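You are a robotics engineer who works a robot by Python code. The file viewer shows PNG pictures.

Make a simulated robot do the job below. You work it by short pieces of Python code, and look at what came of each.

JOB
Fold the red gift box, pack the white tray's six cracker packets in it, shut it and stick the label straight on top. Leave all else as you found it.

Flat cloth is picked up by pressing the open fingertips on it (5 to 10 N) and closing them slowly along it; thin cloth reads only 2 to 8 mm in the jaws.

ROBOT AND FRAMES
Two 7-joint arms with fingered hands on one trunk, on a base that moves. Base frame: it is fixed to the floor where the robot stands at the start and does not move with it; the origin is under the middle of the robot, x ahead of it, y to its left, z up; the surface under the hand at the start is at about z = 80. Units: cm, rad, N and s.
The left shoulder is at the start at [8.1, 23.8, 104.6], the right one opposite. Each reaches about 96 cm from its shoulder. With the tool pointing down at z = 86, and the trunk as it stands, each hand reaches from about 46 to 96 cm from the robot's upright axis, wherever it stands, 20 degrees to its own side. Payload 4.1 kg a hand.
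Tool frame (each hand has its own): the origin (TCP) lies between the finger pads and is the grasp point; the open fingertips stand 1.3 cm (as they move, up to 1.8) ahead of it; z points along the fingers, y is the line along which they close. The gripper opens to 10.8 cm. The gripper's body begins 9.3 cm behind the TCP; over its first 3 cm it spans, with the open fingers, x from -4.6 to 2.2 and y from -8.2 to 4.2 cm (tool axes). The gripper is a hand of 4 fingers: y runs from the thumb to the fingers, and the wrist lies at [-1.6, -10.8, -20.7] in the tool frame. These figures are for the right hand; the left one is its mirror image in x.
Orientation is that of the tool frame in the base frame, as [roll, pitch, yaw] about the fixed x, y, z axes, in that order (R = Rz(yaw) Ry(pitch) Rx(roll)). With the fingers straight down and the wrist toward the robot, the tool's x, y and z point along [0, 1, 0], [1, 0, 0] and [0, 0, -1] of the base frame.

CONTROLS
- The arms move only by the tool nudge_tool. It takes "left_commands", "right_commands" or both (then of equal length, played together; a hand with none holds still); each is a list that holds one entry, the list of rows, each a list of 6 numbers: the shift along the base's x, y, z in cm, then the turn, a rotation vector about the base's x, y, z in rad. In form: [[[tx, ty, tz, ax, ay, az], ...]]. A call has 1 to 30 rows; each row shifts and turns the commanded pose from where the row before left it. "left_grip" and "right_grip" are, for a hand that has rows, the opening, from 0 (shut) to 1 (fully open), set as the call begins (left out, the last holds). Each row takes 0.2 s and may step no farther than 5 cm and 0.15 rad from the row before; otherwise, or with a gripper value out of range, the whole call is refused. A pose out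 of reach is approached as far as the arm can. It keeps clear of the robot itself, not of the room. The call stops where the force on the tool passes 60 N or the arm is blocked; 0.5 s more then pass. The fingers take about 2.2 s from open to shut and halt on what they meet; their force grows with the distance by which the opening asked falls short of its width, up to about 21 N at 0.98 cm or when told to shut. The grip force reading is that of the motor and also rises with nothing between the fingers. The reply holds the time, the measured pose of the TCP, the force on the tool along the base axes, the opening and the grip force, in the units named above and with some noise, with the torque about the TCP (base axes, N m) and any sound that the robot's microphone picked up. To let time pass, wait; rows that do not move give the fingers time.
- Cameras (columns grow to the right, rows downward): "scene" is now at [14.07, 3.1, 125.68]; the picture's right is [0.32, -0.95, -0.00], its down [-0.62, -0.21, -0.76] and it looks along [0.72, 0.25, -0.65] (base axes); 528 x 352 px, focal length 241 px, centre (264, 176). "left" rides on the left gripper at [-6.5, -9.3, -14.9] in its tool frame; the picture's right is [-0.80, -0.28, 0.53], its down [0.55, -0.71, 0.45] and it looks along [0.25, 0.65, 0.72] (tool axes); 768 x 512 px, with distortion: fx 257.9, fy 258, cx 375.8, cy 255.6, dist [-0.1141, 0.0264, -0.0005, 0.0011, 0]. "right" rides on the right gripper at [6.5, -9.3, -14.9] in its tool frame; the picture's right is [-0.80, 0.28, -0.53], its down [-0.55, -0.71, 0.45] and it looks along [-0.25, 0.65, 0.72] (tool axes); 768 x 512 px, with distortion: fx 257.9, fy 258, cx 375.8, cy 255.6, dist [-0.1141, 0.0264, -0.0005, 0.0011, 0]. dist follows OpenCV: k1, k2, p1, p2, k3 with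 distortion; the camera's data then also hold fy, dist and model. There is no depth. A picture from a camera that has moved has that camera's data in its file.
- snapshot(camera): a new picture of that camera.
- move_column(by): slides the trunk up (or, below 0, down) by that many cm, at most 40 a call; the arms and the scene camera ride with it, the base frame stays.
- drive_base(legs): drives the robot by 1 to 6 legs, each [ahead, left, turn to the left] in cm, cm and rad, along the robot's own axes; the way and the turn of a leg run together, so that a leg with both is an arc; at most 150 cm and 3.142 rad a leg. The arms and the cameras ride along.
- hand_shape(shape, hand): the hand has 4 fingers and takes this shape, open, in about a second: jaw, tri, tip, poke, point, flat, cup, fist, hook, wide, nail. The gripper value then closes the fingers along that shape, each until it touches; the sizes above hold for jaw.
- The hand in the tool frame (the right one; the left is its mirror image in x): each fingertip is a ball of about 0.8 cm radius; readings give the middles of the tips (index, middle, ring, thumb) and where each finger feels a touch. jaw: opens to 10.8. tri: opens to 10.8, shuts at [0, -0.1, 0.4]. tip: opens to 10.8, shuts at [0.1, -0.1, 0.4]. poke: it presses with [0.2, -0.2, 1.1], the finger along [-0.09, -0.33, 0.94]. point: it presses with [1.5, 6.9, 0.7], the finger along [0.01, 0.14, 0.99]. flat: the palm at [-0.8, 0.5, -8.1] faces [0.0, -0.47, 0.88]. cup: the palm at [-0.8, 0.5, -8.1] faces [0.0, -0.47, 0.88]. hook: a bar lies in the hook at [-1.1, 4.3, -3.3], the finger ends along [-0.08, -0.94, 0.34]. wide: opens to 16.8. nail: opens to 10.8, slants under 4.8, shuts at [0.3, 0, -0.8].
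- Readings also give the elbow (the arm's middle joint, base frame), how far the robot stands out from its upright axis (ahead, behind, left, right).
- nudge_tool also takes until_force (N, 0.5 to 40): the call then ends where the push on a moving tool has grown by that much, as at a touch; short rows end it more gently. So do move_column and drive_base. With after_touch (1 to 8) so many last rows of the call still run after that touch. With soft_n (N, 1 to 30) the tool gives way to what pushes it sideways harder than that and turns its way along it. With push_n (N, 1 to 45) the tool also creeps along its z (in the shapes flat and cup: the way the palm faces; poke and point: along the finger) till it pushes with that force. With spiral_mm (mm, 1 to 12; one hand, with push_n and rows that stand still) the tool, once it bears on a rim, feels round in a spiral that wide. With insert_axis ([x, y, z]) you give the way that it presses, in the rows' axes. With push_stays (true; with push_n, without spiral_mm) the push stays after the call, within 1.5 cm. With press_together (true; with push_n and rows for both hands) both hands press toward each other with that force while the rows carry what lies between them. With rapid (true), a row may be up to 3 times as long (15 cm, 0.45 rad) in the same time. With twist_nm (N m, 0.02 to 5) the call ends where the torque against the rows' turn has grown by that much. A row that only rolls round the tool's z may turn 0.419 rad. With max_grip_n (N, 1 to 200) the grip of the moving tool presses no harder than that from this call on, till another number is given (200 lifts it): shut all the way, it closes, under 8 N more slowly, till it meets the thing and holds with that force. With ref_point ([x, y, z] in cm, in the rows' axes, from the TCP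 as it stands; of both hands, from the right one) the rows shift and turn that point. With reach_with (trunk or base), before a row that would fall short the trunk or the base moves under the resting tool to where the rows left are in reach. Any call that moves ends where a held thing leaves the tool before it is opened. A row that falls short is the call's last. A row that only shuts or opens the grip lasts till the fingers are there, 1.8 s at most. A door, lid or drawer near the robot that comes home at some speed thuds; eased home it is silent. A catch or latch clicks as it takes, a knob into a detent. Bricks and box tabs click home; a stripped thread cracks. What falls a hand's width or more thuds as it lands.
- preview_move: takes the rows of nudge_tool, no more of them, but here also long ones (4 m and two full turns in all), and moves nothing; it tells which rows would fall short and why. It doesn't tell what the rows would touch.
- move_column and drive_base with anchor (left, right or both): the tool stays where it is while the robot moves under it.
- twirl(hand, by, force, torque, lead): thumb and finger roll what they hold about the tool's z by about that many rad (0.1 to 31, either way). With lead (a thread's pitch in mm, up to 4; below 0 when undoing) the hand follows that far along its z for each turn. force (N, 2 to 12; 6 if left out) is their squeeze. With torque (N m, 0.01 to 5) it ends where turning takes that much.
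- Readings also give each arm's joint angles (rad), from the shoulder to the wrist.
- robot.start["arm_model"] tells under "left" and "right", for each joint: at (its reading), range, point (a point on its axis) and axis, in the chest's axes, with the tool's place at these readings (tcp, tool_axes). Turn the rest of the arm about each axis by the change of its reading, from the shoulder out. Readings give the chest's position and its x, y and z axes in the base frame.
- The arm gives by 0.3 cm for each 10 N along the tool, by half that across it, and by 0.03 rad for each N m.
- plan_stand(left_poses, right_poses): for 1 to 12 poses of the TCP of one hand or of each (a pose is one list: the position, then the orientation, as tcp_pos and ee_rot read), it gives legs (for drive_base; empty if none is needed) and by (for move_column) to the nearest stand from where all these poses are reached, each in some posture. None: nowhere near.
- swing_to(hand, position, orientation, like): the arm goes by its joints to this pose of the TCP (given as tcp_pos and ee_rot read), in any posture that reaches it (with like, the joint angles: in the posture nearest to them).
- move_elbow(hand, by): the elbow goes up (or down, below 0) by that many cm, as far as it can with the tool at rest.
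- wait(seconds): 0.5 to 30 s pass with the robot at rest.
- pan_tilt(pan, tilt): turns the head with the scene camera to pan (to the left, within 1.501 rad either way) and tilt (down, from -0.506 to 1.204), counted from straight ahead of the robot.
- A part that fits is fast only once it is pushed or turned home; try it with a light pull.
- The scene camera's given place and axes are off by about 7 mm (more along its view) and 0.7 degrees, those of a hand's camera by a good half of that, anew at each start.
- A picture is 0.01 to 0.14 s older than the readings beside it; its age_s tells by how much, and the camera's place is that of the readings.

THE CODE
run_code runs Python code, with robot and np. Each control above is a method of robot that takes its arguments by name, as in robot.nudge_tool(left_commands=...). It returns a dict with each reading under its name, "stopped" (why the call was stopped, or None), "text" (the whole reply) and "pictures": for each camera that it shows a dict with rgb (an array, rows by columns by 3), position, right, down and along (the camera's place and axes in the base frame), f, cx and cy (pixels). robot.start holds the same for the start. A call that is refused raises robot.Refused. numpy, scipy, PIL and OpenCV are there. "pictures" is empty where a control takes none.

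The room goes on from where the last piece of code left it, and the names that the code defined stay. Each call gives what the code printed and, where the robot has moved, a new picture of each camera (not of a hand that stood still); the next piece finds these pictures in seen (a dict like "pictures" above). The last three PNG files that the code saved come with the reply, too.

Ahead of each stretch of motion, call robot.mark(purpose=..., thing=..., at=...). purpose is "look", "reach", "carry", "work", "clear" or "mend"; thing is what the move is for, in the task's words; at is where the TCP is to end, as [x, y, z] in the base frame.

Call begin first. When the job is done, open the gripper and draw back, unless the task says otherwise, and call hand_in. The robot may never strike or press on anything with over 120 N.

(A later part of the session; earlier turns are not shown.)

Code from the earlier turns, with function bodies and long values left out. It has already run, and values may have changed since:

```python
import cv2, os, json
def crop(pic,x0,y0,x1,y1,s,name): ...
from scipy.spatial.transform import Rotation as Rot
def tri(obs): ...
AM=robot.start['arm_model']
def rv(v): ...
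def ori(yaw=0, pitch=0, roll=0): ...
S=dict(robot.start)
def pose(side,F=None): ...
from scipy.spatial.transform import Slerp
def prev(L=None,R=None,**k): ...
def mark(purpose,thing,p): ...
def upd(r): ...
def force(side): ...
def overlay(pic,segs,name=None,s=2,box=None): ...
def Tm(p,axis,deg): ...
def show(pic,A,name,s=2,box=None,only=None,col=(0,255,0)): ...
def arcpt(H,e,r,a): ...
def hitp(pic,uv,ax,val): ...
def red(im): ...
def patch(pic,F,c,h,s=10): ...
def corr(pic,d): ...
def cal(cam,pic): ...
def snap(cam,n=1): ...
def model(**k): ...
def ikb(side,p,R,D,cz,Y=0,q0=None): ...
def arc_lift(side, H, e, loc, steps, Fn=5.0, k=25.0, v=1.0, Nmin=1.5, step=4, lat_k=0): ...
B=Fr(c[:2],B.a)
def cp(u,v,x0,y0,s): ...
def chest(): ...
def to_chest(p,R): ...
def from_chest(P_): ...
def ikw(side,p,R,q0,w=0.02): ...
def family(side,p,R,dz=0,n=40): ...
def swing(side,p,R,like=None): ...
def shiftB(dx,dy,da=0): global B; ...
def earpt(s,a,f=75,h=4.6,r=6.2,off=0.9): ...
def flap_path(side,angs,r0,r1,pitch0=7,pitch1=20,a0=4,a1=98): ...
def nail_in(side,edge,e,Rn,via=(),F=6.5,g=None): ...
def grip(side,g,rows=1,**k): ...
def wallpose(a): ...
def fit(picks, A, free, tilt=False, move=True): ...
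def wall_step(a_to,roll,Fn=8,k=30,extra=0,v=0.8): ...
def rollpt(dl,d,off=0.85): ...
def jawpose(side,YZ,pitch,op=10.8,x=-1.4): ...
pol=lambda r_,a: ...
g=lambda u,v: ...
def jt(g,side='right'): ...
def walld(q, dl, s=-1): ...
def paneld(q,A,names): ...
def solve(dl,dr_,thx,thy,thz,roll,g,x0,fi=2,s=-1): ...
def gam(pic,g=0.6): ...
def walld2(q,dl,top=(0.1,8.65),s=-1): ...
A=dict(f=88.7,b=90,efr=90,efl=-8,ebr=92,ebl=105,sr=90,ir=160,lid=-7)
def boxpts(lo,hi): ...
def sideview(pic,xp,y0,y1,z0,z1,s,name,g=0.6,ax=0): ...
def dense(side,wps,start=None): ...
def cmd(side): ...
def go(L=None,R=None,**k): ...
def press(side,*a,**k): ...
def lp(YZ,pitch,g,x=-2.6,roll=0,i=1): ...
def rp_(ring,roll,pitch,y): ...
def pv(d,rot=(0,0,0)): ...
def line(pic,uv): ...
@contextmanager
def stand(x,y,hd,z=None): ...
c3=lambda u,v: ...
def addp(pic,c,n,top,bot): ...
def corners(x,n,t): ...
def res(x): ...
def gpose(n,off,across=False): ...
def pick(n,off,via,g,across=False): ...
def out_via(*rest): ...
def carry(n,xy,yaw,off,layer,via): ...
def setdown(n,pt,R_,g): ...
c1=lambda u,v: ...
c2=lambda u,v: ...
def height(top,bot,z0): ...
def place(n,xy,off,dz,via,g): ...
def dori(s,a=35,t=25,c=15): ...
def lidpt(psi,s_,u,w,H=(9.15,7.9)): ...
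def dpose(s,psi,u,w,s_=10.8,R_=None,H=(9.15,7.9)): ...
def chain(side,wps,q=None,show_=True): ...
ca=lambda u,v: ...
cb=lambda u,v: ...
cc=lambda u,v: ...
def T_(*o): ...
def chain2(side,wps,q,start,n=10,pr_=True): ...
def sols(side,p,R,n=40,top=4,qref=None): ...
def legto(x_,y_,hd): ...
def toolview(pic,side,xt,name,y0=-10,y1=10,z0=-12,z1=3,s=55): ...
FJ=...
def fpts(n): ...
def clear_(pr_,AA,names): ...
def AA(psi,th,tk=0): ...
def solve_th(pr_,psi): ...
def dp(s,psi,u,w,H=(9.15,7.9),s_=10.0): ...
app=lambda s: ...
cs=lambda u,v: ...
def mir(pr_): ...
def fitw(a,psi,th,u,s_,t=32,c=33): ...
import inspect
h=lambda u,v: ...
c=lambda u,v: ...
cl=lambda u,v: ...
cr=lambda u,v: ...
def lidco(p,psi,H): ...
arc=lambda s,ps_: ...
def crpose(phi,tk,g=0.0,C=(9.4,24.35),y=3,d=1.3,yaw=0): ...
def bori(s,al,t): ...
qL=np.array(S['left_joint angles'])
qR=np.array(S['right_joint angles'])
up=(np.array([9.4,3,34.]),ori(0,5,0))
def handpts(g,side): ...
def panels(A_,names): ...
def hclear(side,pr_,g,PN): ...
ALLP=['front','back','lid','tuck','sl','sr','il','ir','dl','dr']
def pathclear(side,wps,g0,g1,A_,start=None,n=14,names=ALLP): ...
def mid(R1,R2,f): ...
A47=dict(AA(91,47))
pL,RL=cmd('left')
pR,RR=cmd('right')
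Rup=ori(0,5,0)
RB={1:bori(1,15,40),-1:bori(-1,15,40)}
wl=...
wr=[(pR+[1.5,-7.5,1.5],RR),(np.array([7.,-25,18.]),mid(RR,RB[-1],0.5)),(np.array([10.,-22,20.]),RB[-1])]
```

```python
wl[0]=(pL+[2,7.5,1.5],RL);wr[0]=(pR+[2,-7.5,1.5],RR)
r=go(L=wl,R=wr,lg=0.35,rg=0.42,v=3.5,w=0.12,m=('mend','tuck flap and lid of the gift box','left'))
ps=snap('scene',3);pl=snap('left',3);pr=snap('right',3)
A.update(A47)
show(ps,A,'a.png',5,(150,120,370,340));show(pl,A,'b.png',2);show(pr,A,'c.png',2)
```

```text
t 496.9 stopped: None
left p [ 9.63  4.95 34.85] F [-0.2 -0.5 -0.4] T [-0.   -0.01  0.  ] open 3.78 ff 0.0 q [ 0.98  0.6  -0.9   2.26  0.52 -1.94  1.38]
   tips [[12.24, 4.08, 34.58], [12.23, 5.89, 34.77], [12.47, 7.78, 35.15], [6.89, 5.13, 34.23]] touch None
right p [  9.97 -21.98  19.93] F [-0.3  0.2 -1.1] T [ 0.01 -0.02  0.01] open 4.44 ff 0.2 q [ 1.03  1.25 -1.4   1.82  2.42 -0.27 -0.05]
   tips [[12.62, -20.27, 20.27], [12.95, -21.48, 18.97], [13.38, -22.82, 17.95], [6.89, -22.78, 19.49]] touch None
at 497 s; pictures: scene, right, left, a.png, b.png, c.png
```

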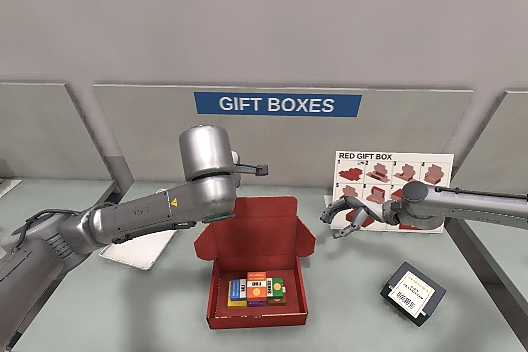

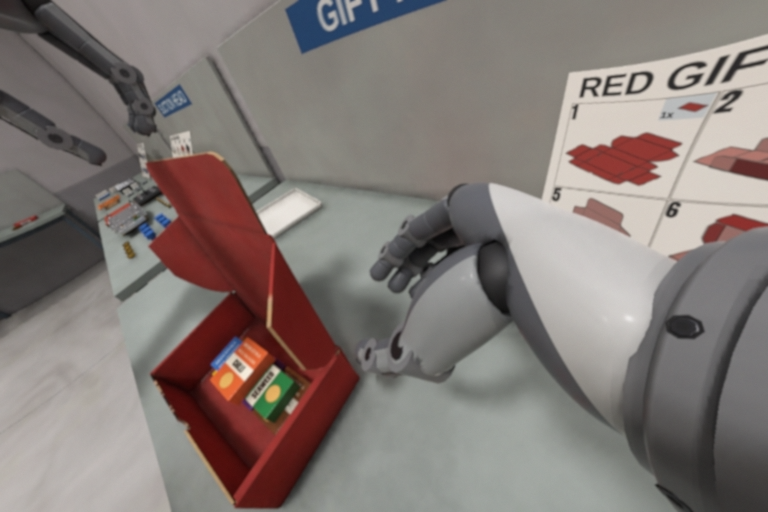

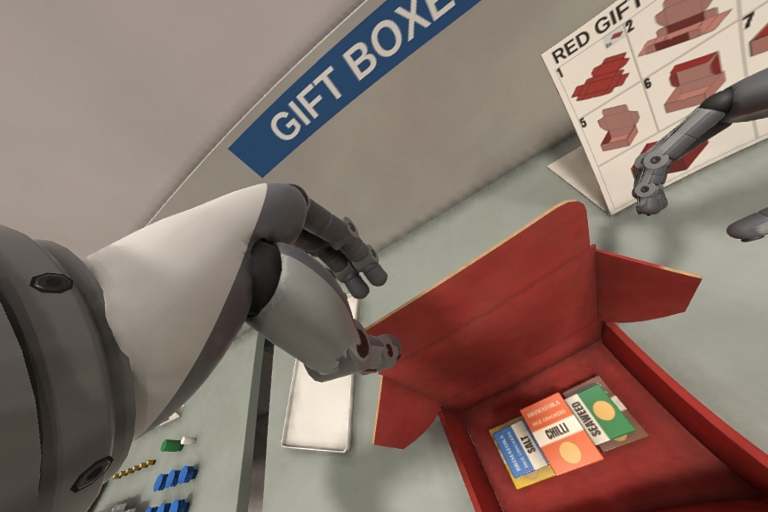

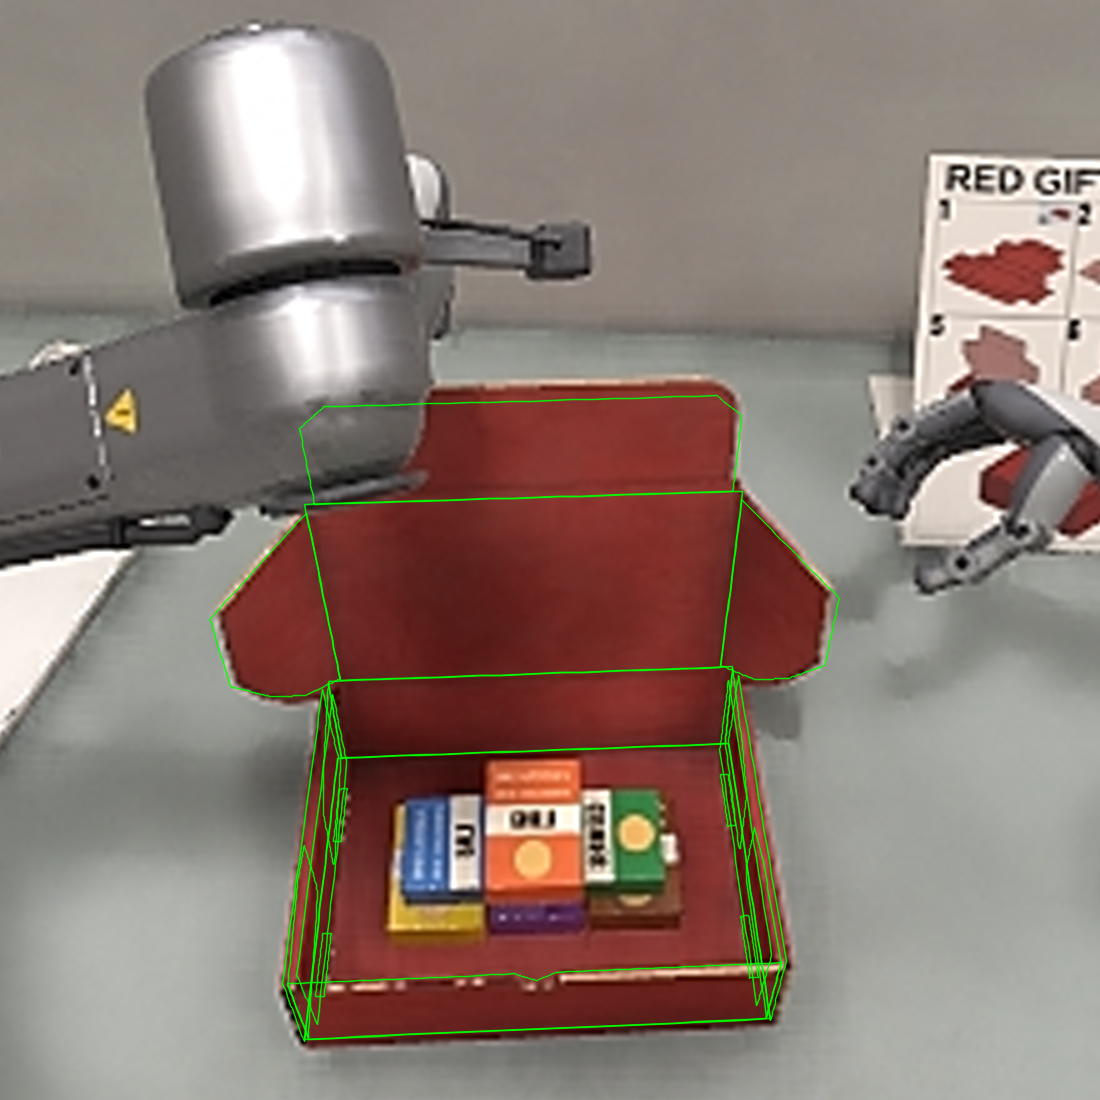

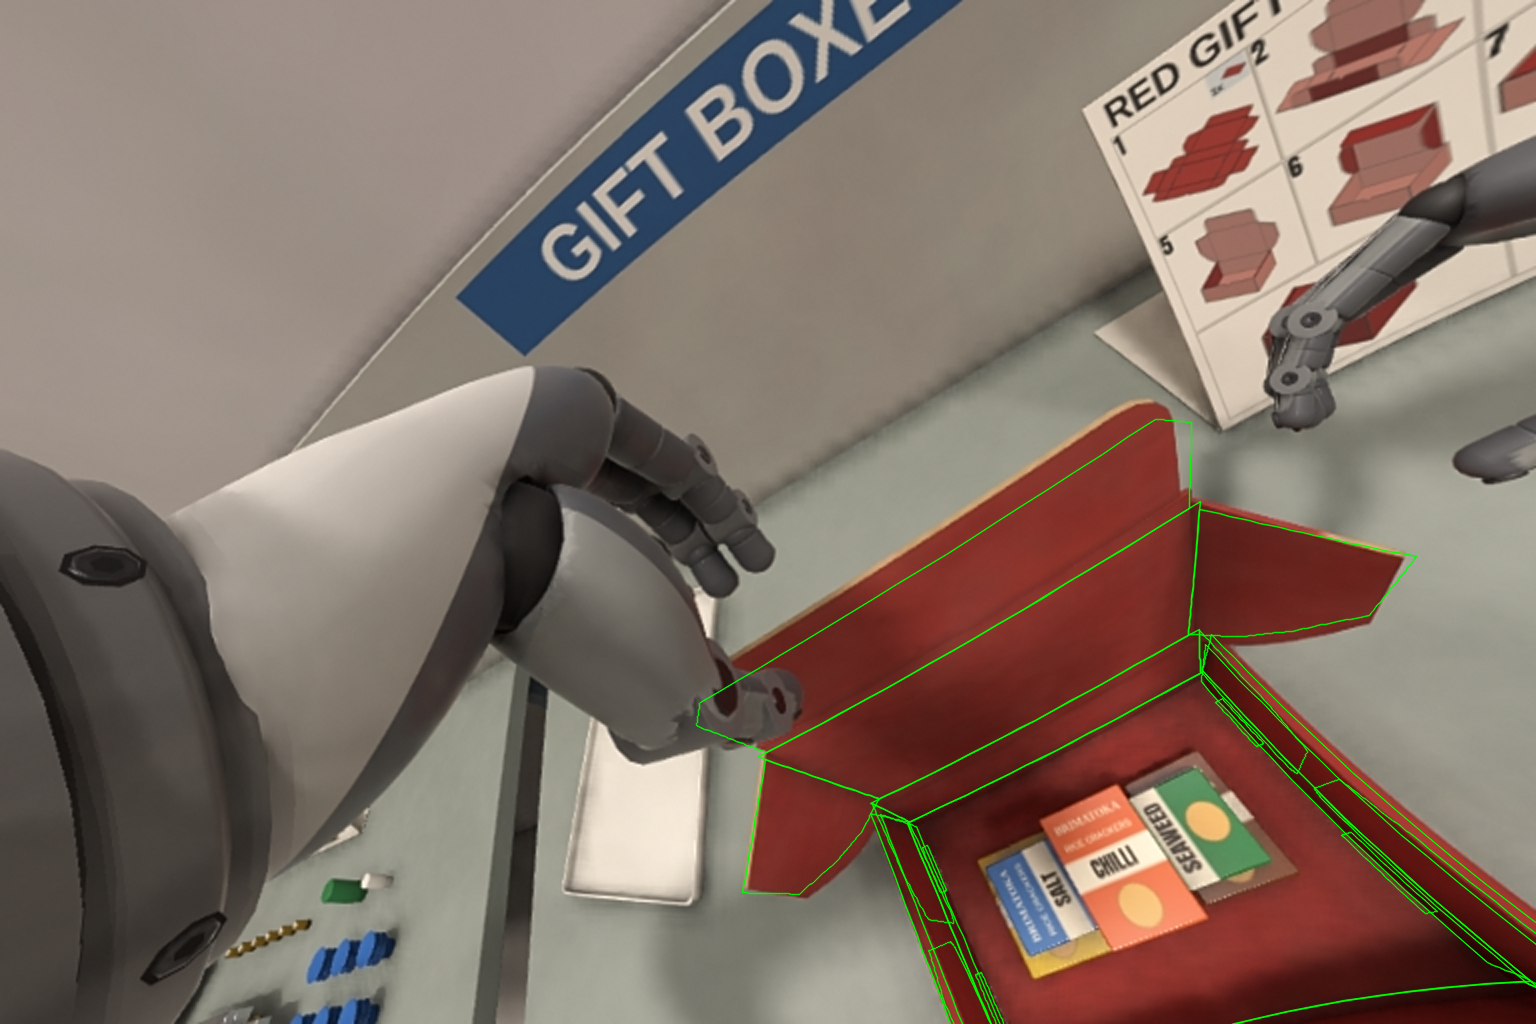

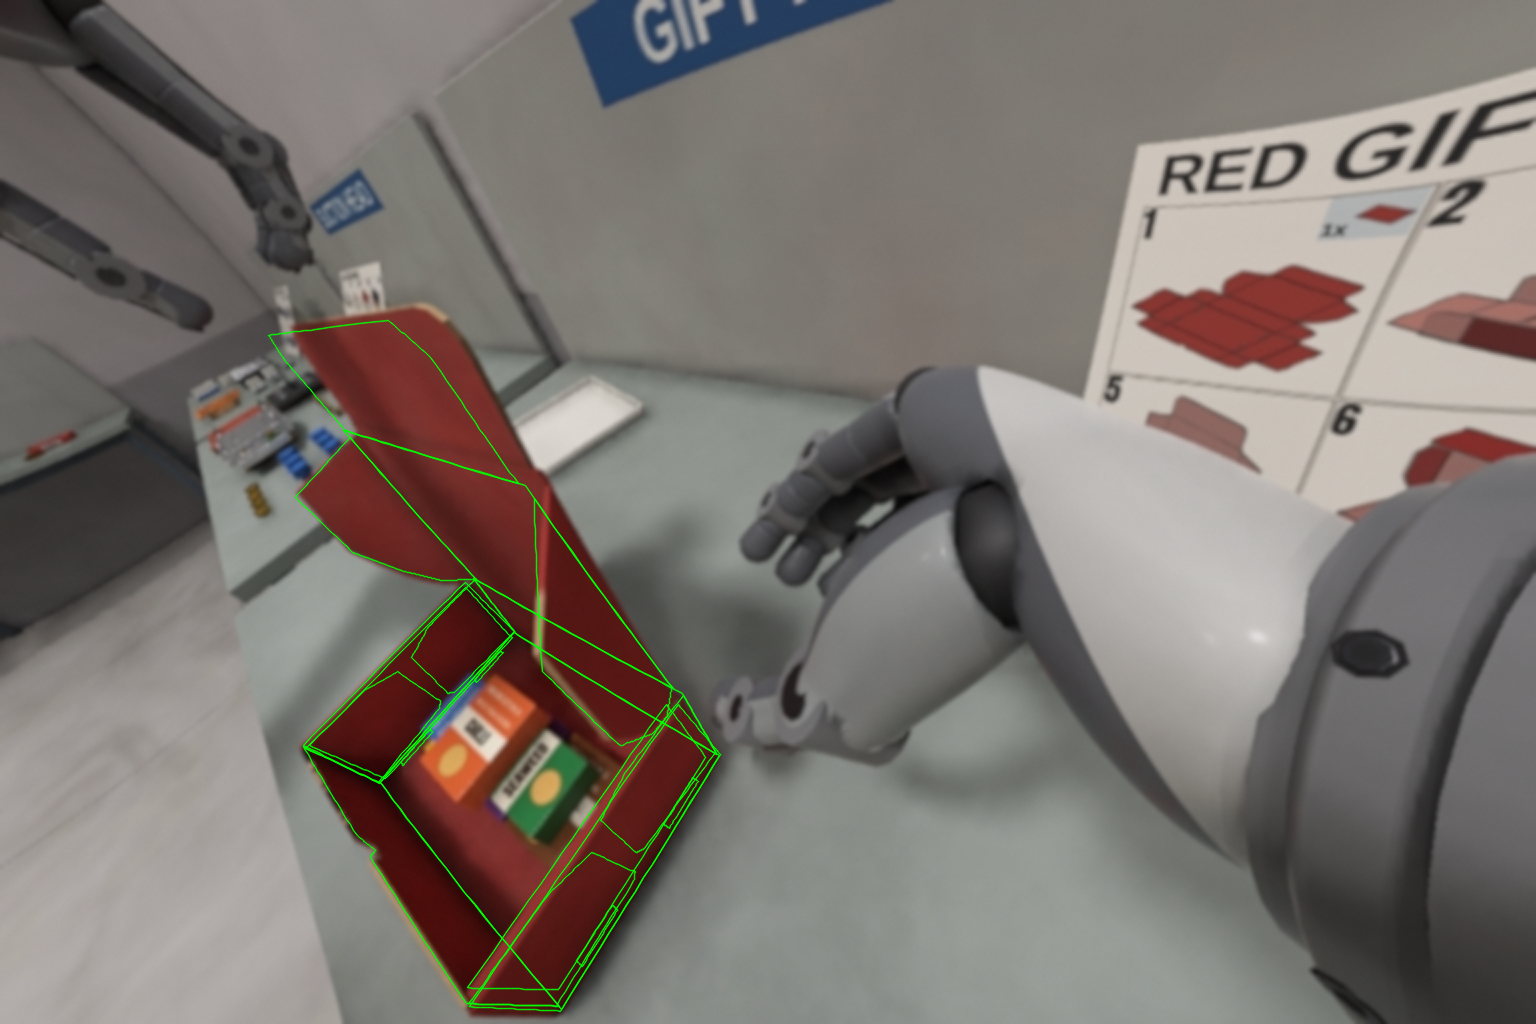

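```python
picks=[(pl,h(1188,490),'lid',1),(pl,h(1403,557),'dr',4),(pl,h(1369,622),'dr',3),(pl,h(748,888),'dl',4),(pl,h(806,896),'dl',3),(pl,h(1143,401),'tuck',2),(pl,h(1170,412),'tuck',1),
(pr,h(546,474),'lid',1),(pr,h(296,495),'dl',4),(pr,h(353,550),'dl',3),(pr,h(541,592),'dr',4),(pr,h(537,652),'dr',3),(pr,h(414,306),'tuck',2),(pr,h(447,320),'tuck',1),(pr,h(303,746),'front',5),(pr,h(468,1008),'front',1),(pr,h(719,757),'base',1),(pr,h(563,1012),'base',0)]
c=lambda u,v:cp(u,v,150,120,5)
picks+=[(ps,c(304,1047),'base',3),(ps,c(776,1023),'base',0),(ps,c(286,988),'front',5),(ps,c(789,964),'front',1),(ps,c(744,489),'lid',1)]
x=fit(picks,A,['lid','dl','dr','tk','b'])
for uv in ((236,620),(290,820),(342,1020)): print(np.round(hitp(pr,h(*uv),2,0),1))
print(np.round(B.b(tri([(pl,h(1188,490)),(pr,h(546,474))])),2) if False else '')
```

```text
shift [-0.1  -0.16] turn 0.19 z 0.00 tilt [-0. -0.] {'lid': np.float64(-0.7), 'dl': np.float64(52.5), 'dr': np.float64(53.5), 'tk': np.float64(2.7), 'b': np.float64(85.8)}
[[-0.3, -1.1], [-0.5, -0.6], [-0.6, -0.2], [-0.3, -1.0], [0.1, -0.3], [-2.8, 0.8], [1.9, -2.4], [-2.4, -0.4], [-0.8, -0.5], [-2.4, 1.7], [-4.8, 32.4], [33.7, 45.1], [-0.3, 0.5], [3.5, 11.9], [-0.4, 1.6], [-0.7, -0.2], [0.5, -0.2], [-0.2, 0.1], [0.6, -1.1], [-0.6, -0.7], [0.8, -0.4], [-0.9, -0.2], [-0.4, -1.8]]
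[-11.6  63.6   0. ]
[-15.6  19.1   0. ]
[-17.6  -0.2   0. ]

at 497 s; pictures: none, as the robot has not moved
```

```python
shiftB(x[0],x[1],np.degrees(x[2]));A.update(lid=-0.7,dl=52.5,dr=53.5,tk=2.7,b=85.8)
p,e=tri([(pl,h(1188,490)),(pr,h(546,474)),(ps,c(744,489))]);print(np.round(B.b(p),2),e)
p,e=tri([(pl,h(1143,401)),(pr,h(414,306))]);print(np.round(B.b(p),2),e)
M=model(**A);print(np.round(M['lid'],2),np.round(M['tuck'],2))
toolview(pl,'left',0.0,'a.png');toolview(pr,'left',0.0,'b.png');show(pr,A,'c.png',2,only=['lid','tuck','dr','dl'])
```

```text
[ 10.31 -12.09  24.  ] [array([0.6, 0.4]), array([-0.2,  2.8]), array([-0.2, -1. ])]
[ 10.57 -10.22  31.6 ] [array([-0.2, -0.4]), array([-0.1,  0.4])]
[[  8.94 -12.02   7.91]
 [ 10.35 -12.02  24.3 ]
 [ 10.35  12.02  24.3 ]
 [  8.94  12.02   7.91]] [[ 10.35 -11.48  24.3 ]
 [ 10.57 -11.48  30.1 ]
 [ 10.63 -10.05  31.58]
 [ 10.63  10.05  31.58]
 [ 10.57  11.48  30.1 ]
 [ 10.35  11.48  24.3 ]]
at 497 s; pictures: a.png, b.png, c.png
```

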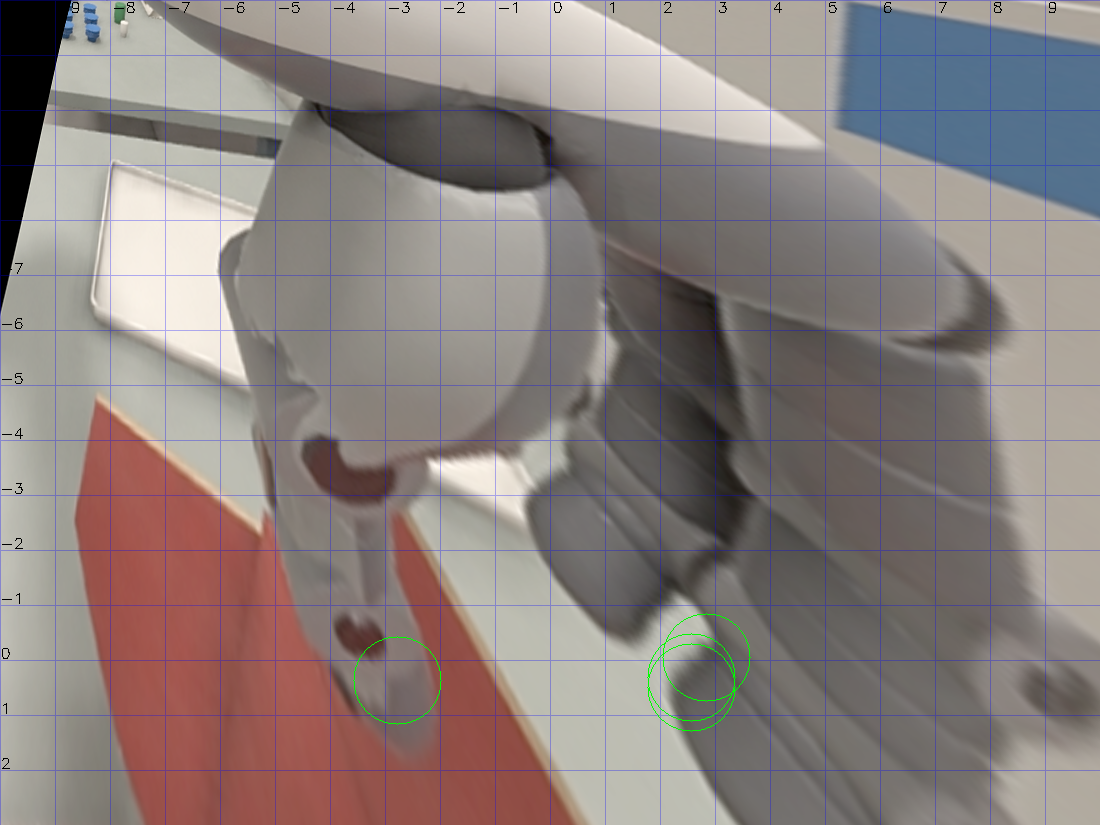

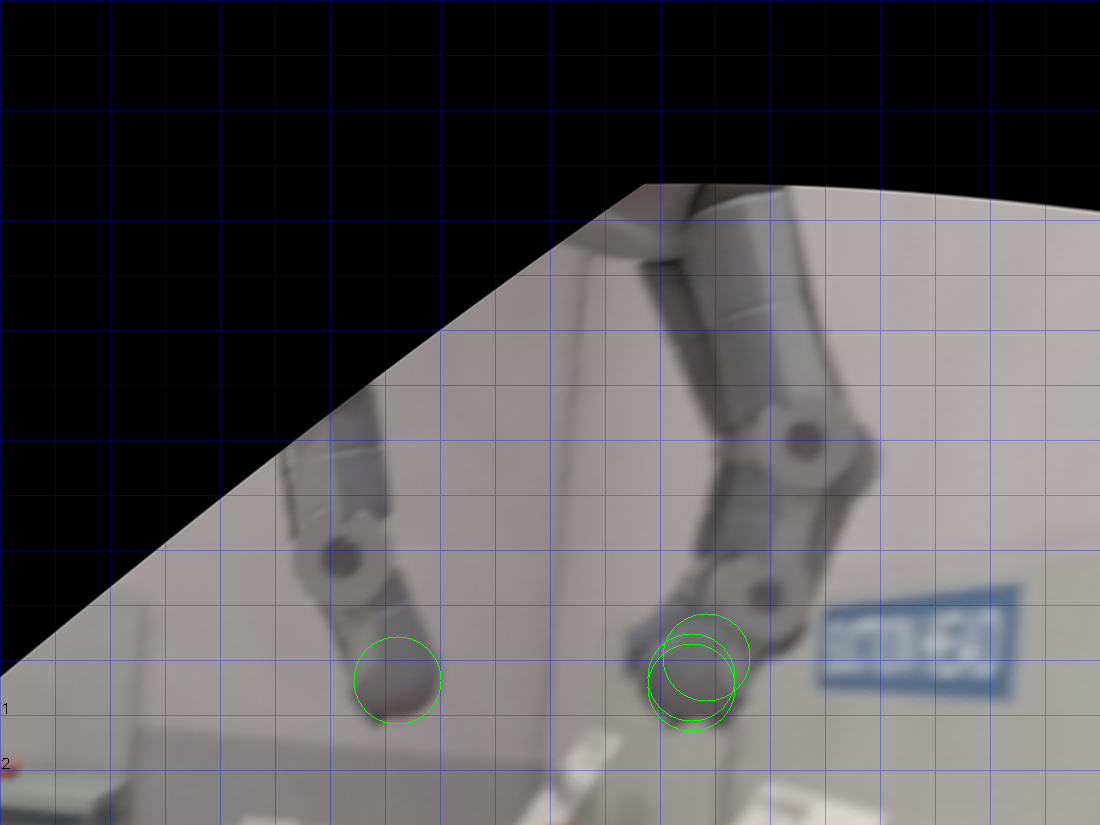

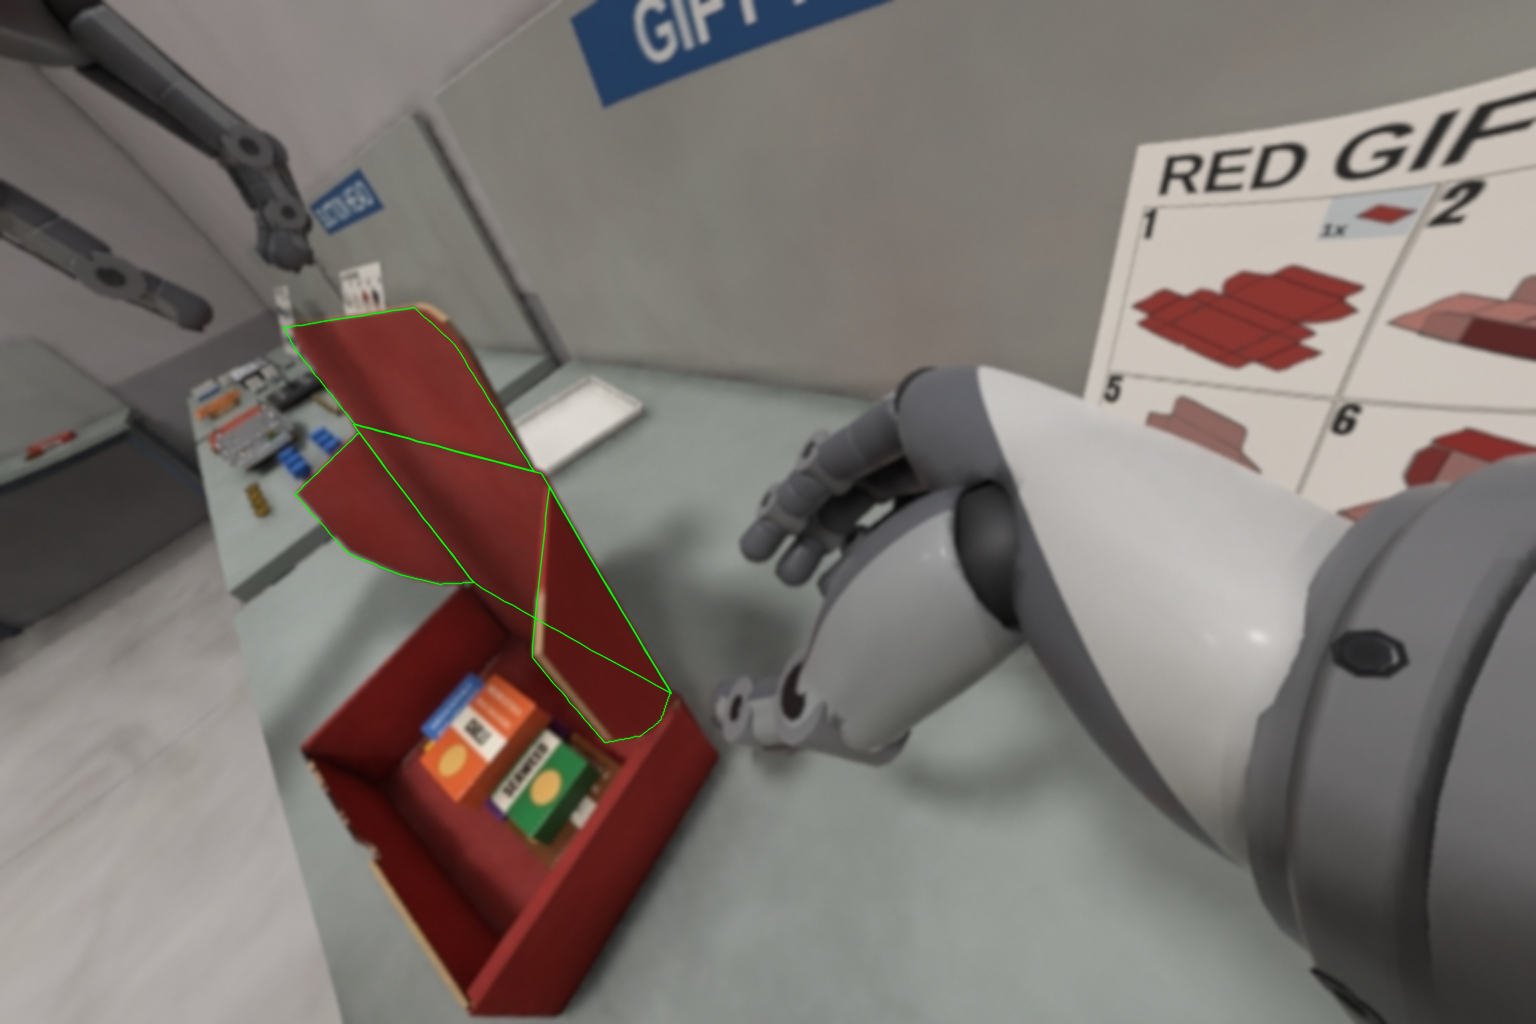

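```python
C=(10.35,24.3)
q1=(np.array([10.45,4.0,30.]),ori(0,7,0));q2=crpose(13,-2,0.0,C,4.0,1.4);print(np.round(q2[0],2))
fold=[crpose(ph,ph-20,0.0,(C[0]+2*(ph-20)/65,C[1]-0.05),4.0,1.4) for ph in (22,32,42,52,62,72,85)]
prev(L=[q1,q2]+fold,v=3,w=0.12)
for q,ph in zip(fold,(22,32,42,52,62,72,85)): print(ph,hclear('left',q,0.0,panels(A,['front','sl','dl','dr'])),np.round(q[0]+q[1]@[1.6,-10.8,-20.7],1))
r=go(L=[q1,q2],lg=0.22,v=2.5,m=('reach','tuck flap of the gift box','left'))
pr=snap('right',2);crop(gam(pr),0,0,400,300,3,'a.png')
```

```text
[10.29  4.1  26.23]
15 rows: every row is in reach
left fingertips at the last pose, as now bent (base frame): [[78.3, 24.8, 107.3], [77.9, 26.6, 107.3], [77.2, 28.3, 107.6], [77.5, 25.8, 102.1]]
22 {'index': (8.27, 'dl'), 'middle': (6.59, 'dl'), 'ring': (4.98, 'dl'), 'thumb': (7.41, 'dl'), 'body': (11.91, 'dl'), 'cam': (18.93, 'dr')} [-7.6  5.7 41.4]
32 {'index': (8.3, 'dl'), 'middle': (6.62, 'dl'), 'ring': (5.0, 'dl'), 'thumb': (7.36, 'dl'), 'body': (11.7, 'dl'), 'cam': (18.28, 'dr')} [-10.    5.7  38. ]
42 {'index': (8.3, 'dl'), 'middle': (6.62, 'dl'), 'ring': (5.0, 'dl'), 'thumb': (7.3, 'dl'), 'body': (11.4, 'dl'), 'cam': (17.47, 'dr')} [-11.8   5.7  34.2]
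52 {'index': (8.3, 'dl'), 'middle': (6.59, 'dl'), 'ring': (4.96, 'dl'), 'thumb': (7.24, 'dl'), 'body': (10.94, 'dl'), 'cam': (16.61, 'dr')} [-12.8   5.7  30.1]
62 {'index': (8.27, 'dl'), 'middle': (6.55, 'dl'), 'ring': (4.89, 'dl'), 'thumb': (7.19, 'dl'), 'body': (10.34, 'dl'), 'cam': (13.91, 'front')} [-13.2   5.7  25.8]
72 {'index': (8.24, 'dl'), 'middle': (6.49, 'dl'), 'ring': (4.81, 'dl'), 'thumb': (7.15, 'dl'), 'body': (9.66, 'dl'), 'cam': (10.68, 'front')} [-12.8   5.7  21.5]
85 {'index': (8.18, 'dl'), 'middle': (6.4, 'dl'), 'ring': (4.68, 'dl'), 'thumb': (7.1, 'dl'), 'body': (4.76, 'front'), 'cam': (7.04, 'front')} [-11.1   5.7  16. ]
t 498.4 stopped: None
left p [10.57  4.07 26.03] F [0.6 0.6 0.2] T [ 0.   -0.04 -0.01] open 2.33 ff 0.2 q [ 0.88  0.62 -1.16  2.19  0.18 -1.74  1.49]
   tips [[12.59, 3.13, 26.04], [12.49, 4.97, 26.04], [12.51, 6.82, 26.46], [8.77, 4.2, 25.31]] touch None
at 498 s; pictures: scene, left, a.png
```

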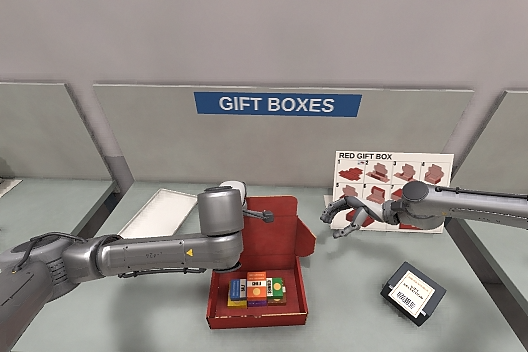

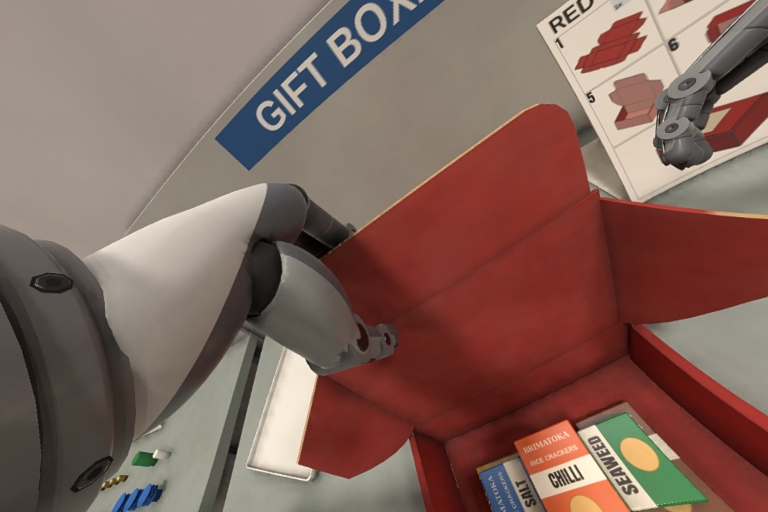

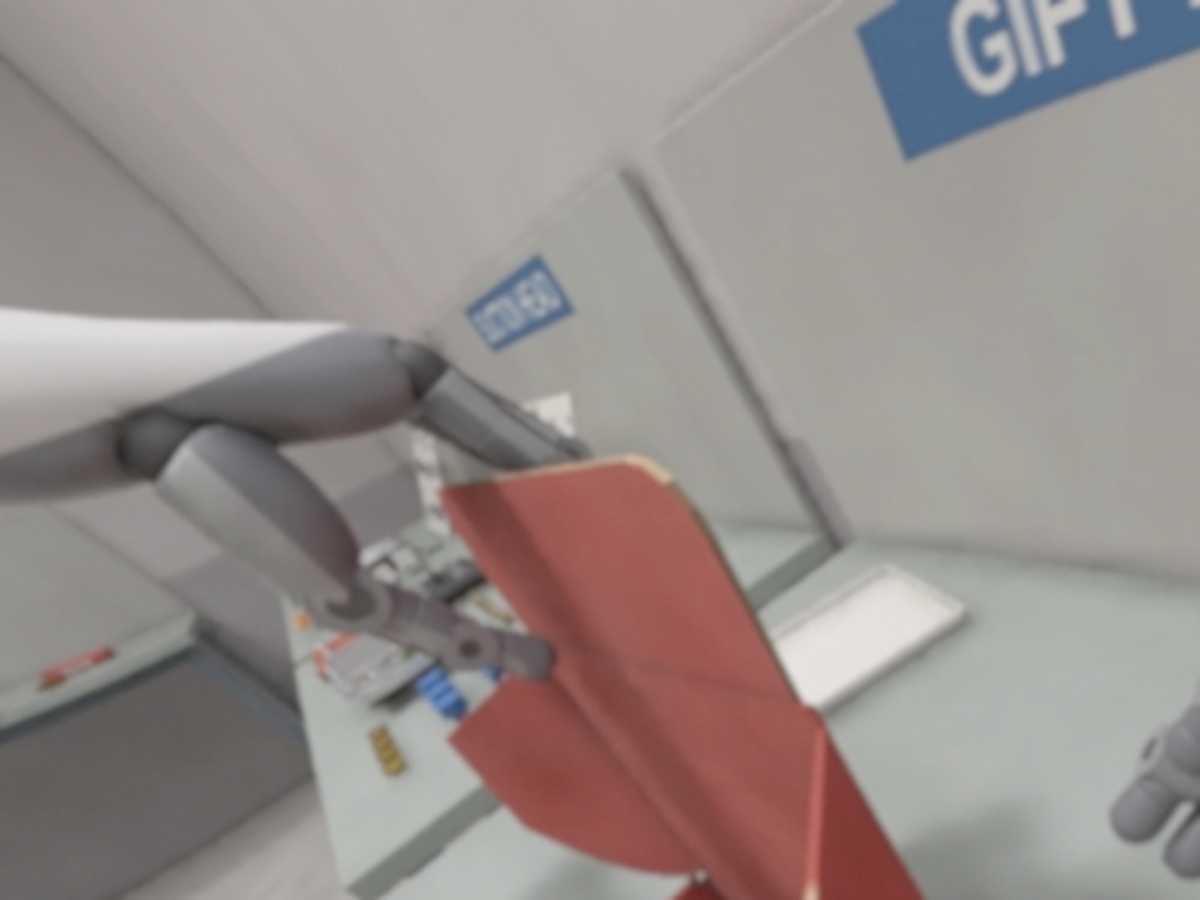

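```python
mark('work','tuck flap of the gift box',fold[-2][0])
r=grip('left',0.0,1,max_grip_n=10)
r=go(L=fold[:-1],v=3,w=0.11,until_force=15)
ps=snap('scene',2);pl=snap('left',2);pr=snap('right',2);crop(gam(pr),0,100,400,512,3,'a.png')
```

```text
t 500.3 stopped: None
left p [10.57  4.09 26.01] F [0.  0.6 0.3] T [-0.01  0.04 -0.09] open 0.3 ff 10.0 q [ 0.88  0.62 -1.16  2.19  0.18 -1.73  1.48]
   tips [[11.11, 3.32, 25.89], [11.13, 5.13, 25.7], [11.21, 6.77, 26.02], [9.61, 4.03, 25.57]] touch [[10.54, 3.33, 25.75], [10.54, 5.08, 25.79], [10.56, 6.8, 26.16], [10.42, 3.99, 25.49]]
t 503.0 stopped: None
left p [10.21  4.16 25.42] F [-1.5  1.1  5.3] T [0.11 0.22 0.03] open 0.18 ff 10.1 q [ 0.76  0.58 -1.58  1.77 -1.12 -1.67  1.93]
   tips [[10.77, 3.38, 25.88], [10.79, 5.09, 25.7], [10.5, 6.96, 26.0], [10.09, 4.11, 24.38]] touch [[5.97, 3.17, 28.76], [10.5, 5.05, 25.33], [10.23, 6.92, 25.57], [10.4, 4.06, 24.91]]
at 503 s; pictures: scene, left, a.png
```

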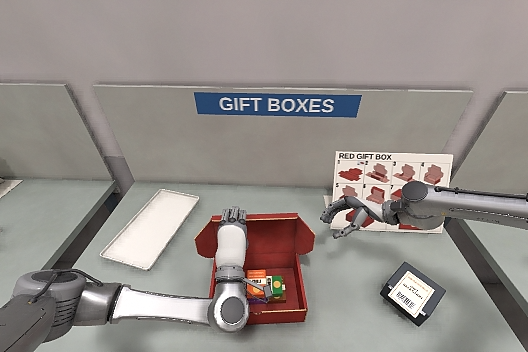

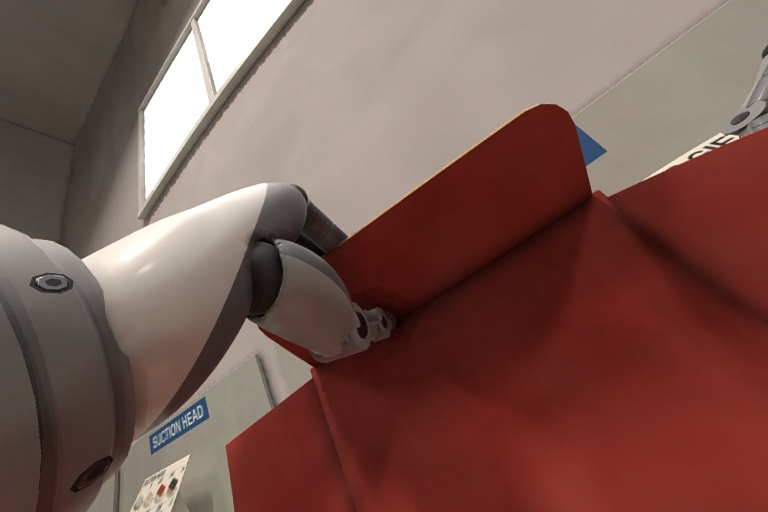

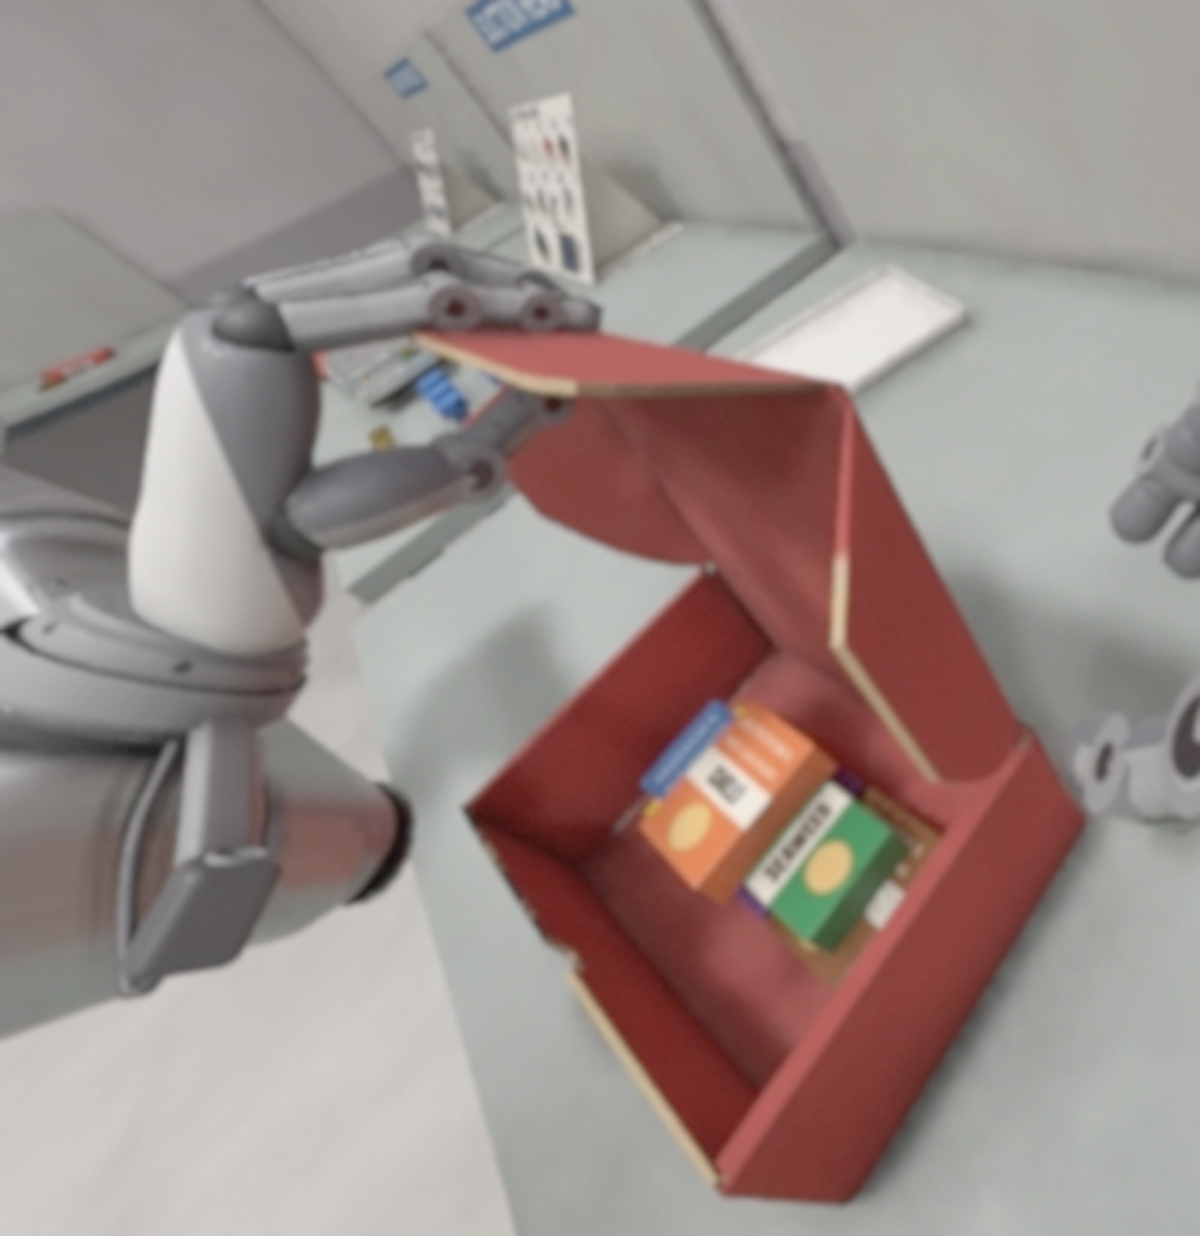

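```python
c3=lambda u,v:cp(u,v,0,100,3)
for uv in ((410,825),(385,790),(360,900)): print(np.round(hitp(pr,c3(*uv),1,5.7),1))
picks=[(pr,c3(842,386),'lid',1),(pr,c3(536,384),'tuck',2),(pr,c3(578,388),'tuck',1),(pr,c3(418,336),'tuck',3),(pr,c3(840,552),'dr',4),(pr,c3(838,645),'dr',3),(pr,c3(467,808),'front',5),(pr,c3(718,1186),'front',1),(pr,c3(1083,822),'base',1),(pr,c3(846,1202),'base',0),(pr,c3(712,568),'lid',3)]
A2=dict(A,tk=55)
x=fit(picks,A2,['lid','dr','tk','b'])
```

```text
[-7.4  5.7 13.8]
[-6.6  5.7 15.7]
[-10.4   5.7  13. ]
shift [0.55 0.51] turn 0.06 z 0.00 tilt [-0. -0.] {'lid': np.float64(-5.8), 'dr': np.float64(49.7), 'tk': np.float64(62.2), 'b': np.float64(87.0)}
[[0.3, -1.6], [0.7, 0.3], [15.8, 0.4], [-13.7, -4.3], [-0.5, 24.9], [29.6, 42.4], [-2.1, 1.1], [-3.6, -2.0], [-1.7, -0.3], [0.0, -2.9], [0.3, 0.6]]
at 503 s; pictures: none, as the robot has not moved
```

```python
def fpose(Cc,ab,d,phi,g,y=4.0,off=0.92,fi=0):
    a=np.radians(ab);t=np.array([-np.sin(a),0,np.cos(a)]);n=np.array([np.cos(a),0,np.sin(a)])
    R_=ori(0,phi,0);return (np.array([Cc[0],y,Cc[1]])+d*t+off*n-R_@(jt(g,'left')[fi]*[0,1,1]),R_)
p0,R0_=cmd('left')
e=fpose((11.0,24.3),22,5.8,35,0.7,off=1.3);print(np.round(e[0],2),np.round(p0,2))
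w1=(p0+[-1.0,0,0.3],ori(0,64,0));w2=(np.array([7.5,4.1,27.2]),ori(0,48,0))
Ar=dict(A,tk=28,lid=-2);
for q,g in ((w1,0.25),(w2,0.55),(e,0.7)): print(hclear('left',q,g,panels(Ar,['tuck','lid','dl'])))
r=grip('left',0.12,1)
r=go(L=[w1,w2,e],lg=0.7,v=1.6,w=0.1,m=('work','tuck flap of the gift box','left'))
ps=snap('scene',2);pl=snap('left',2);pr=snap('right',2);crop(gam(pr),0,100,400,512,3,'a.png');show(pl,Ar,'b.png',2,only=['lid','tuck','dr','dl','sr','back'])
```

```text
[ 6.11  4.   27.91] [10.27  4.1  25.34]
{'index': (-0.82, 'tuck'), 'middle': (-0.67, 'tuck'), 'ring': (-0.86, 'tuck'), 'thumb': (1.17, 'lid'), 'body': (6.11, 'tuck'), 'cam': (15.23, 'tuck')}
{'index': (0.32, 'tuck'), 'middle': (0.85, 'tuck'), 'ring': (0.62, 'tuck'), 'thumb': (4.26, 'tuck'), 'body': (6.7, 'tuck'), 'cam': (15.32, 'tuck')}
{'index': (0.72, 'tuck'), 'middle': (0.76, 'tuck'), 'ring': (0.7, 'tuck'), 'thumb': (6.39, 'tuck'), 'body': (7.42, 'tuck'), 'cam': (15.95, 'tuck')}
t 505.3 stopped: None
left p [10.14  4.09 25.54] F [ 1.  -0.   3.6] T [-0.05  0.16 -0.08] open 1.17 ff 0.1 q [ 0.76  0.58 -1.58  1.79 -1.11 -1.67  1.92]
   tips [[10.98, 3.21, 26.57], [10.88, 4.98, 26.31], [10.49, 6.87, 26.59], [9.88, 4.16, 24.2]] touch [[6.16, 3.02, 29.44], None, None, [10.41, 4.09, 24.66]]
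t 507.4 stopped: None
left p [ 6.22  4.19 27.82] F [ 0.9  0.9 -0.4] T [-0.01  0.03 -0.02] open 7.63 ff 0.1 q [ 0.78  0.6  -1.36  2.26 -0.41 -1.79  1.53]
   tips [[10.1, 3.2, 30.05], [10.14, 5.17, 30.1], [10.0, 6.94, 30.43], [2.63, 4.81, 24.89]] touch None
at 507 s; pictures: scene, left, a.png, b.png
```

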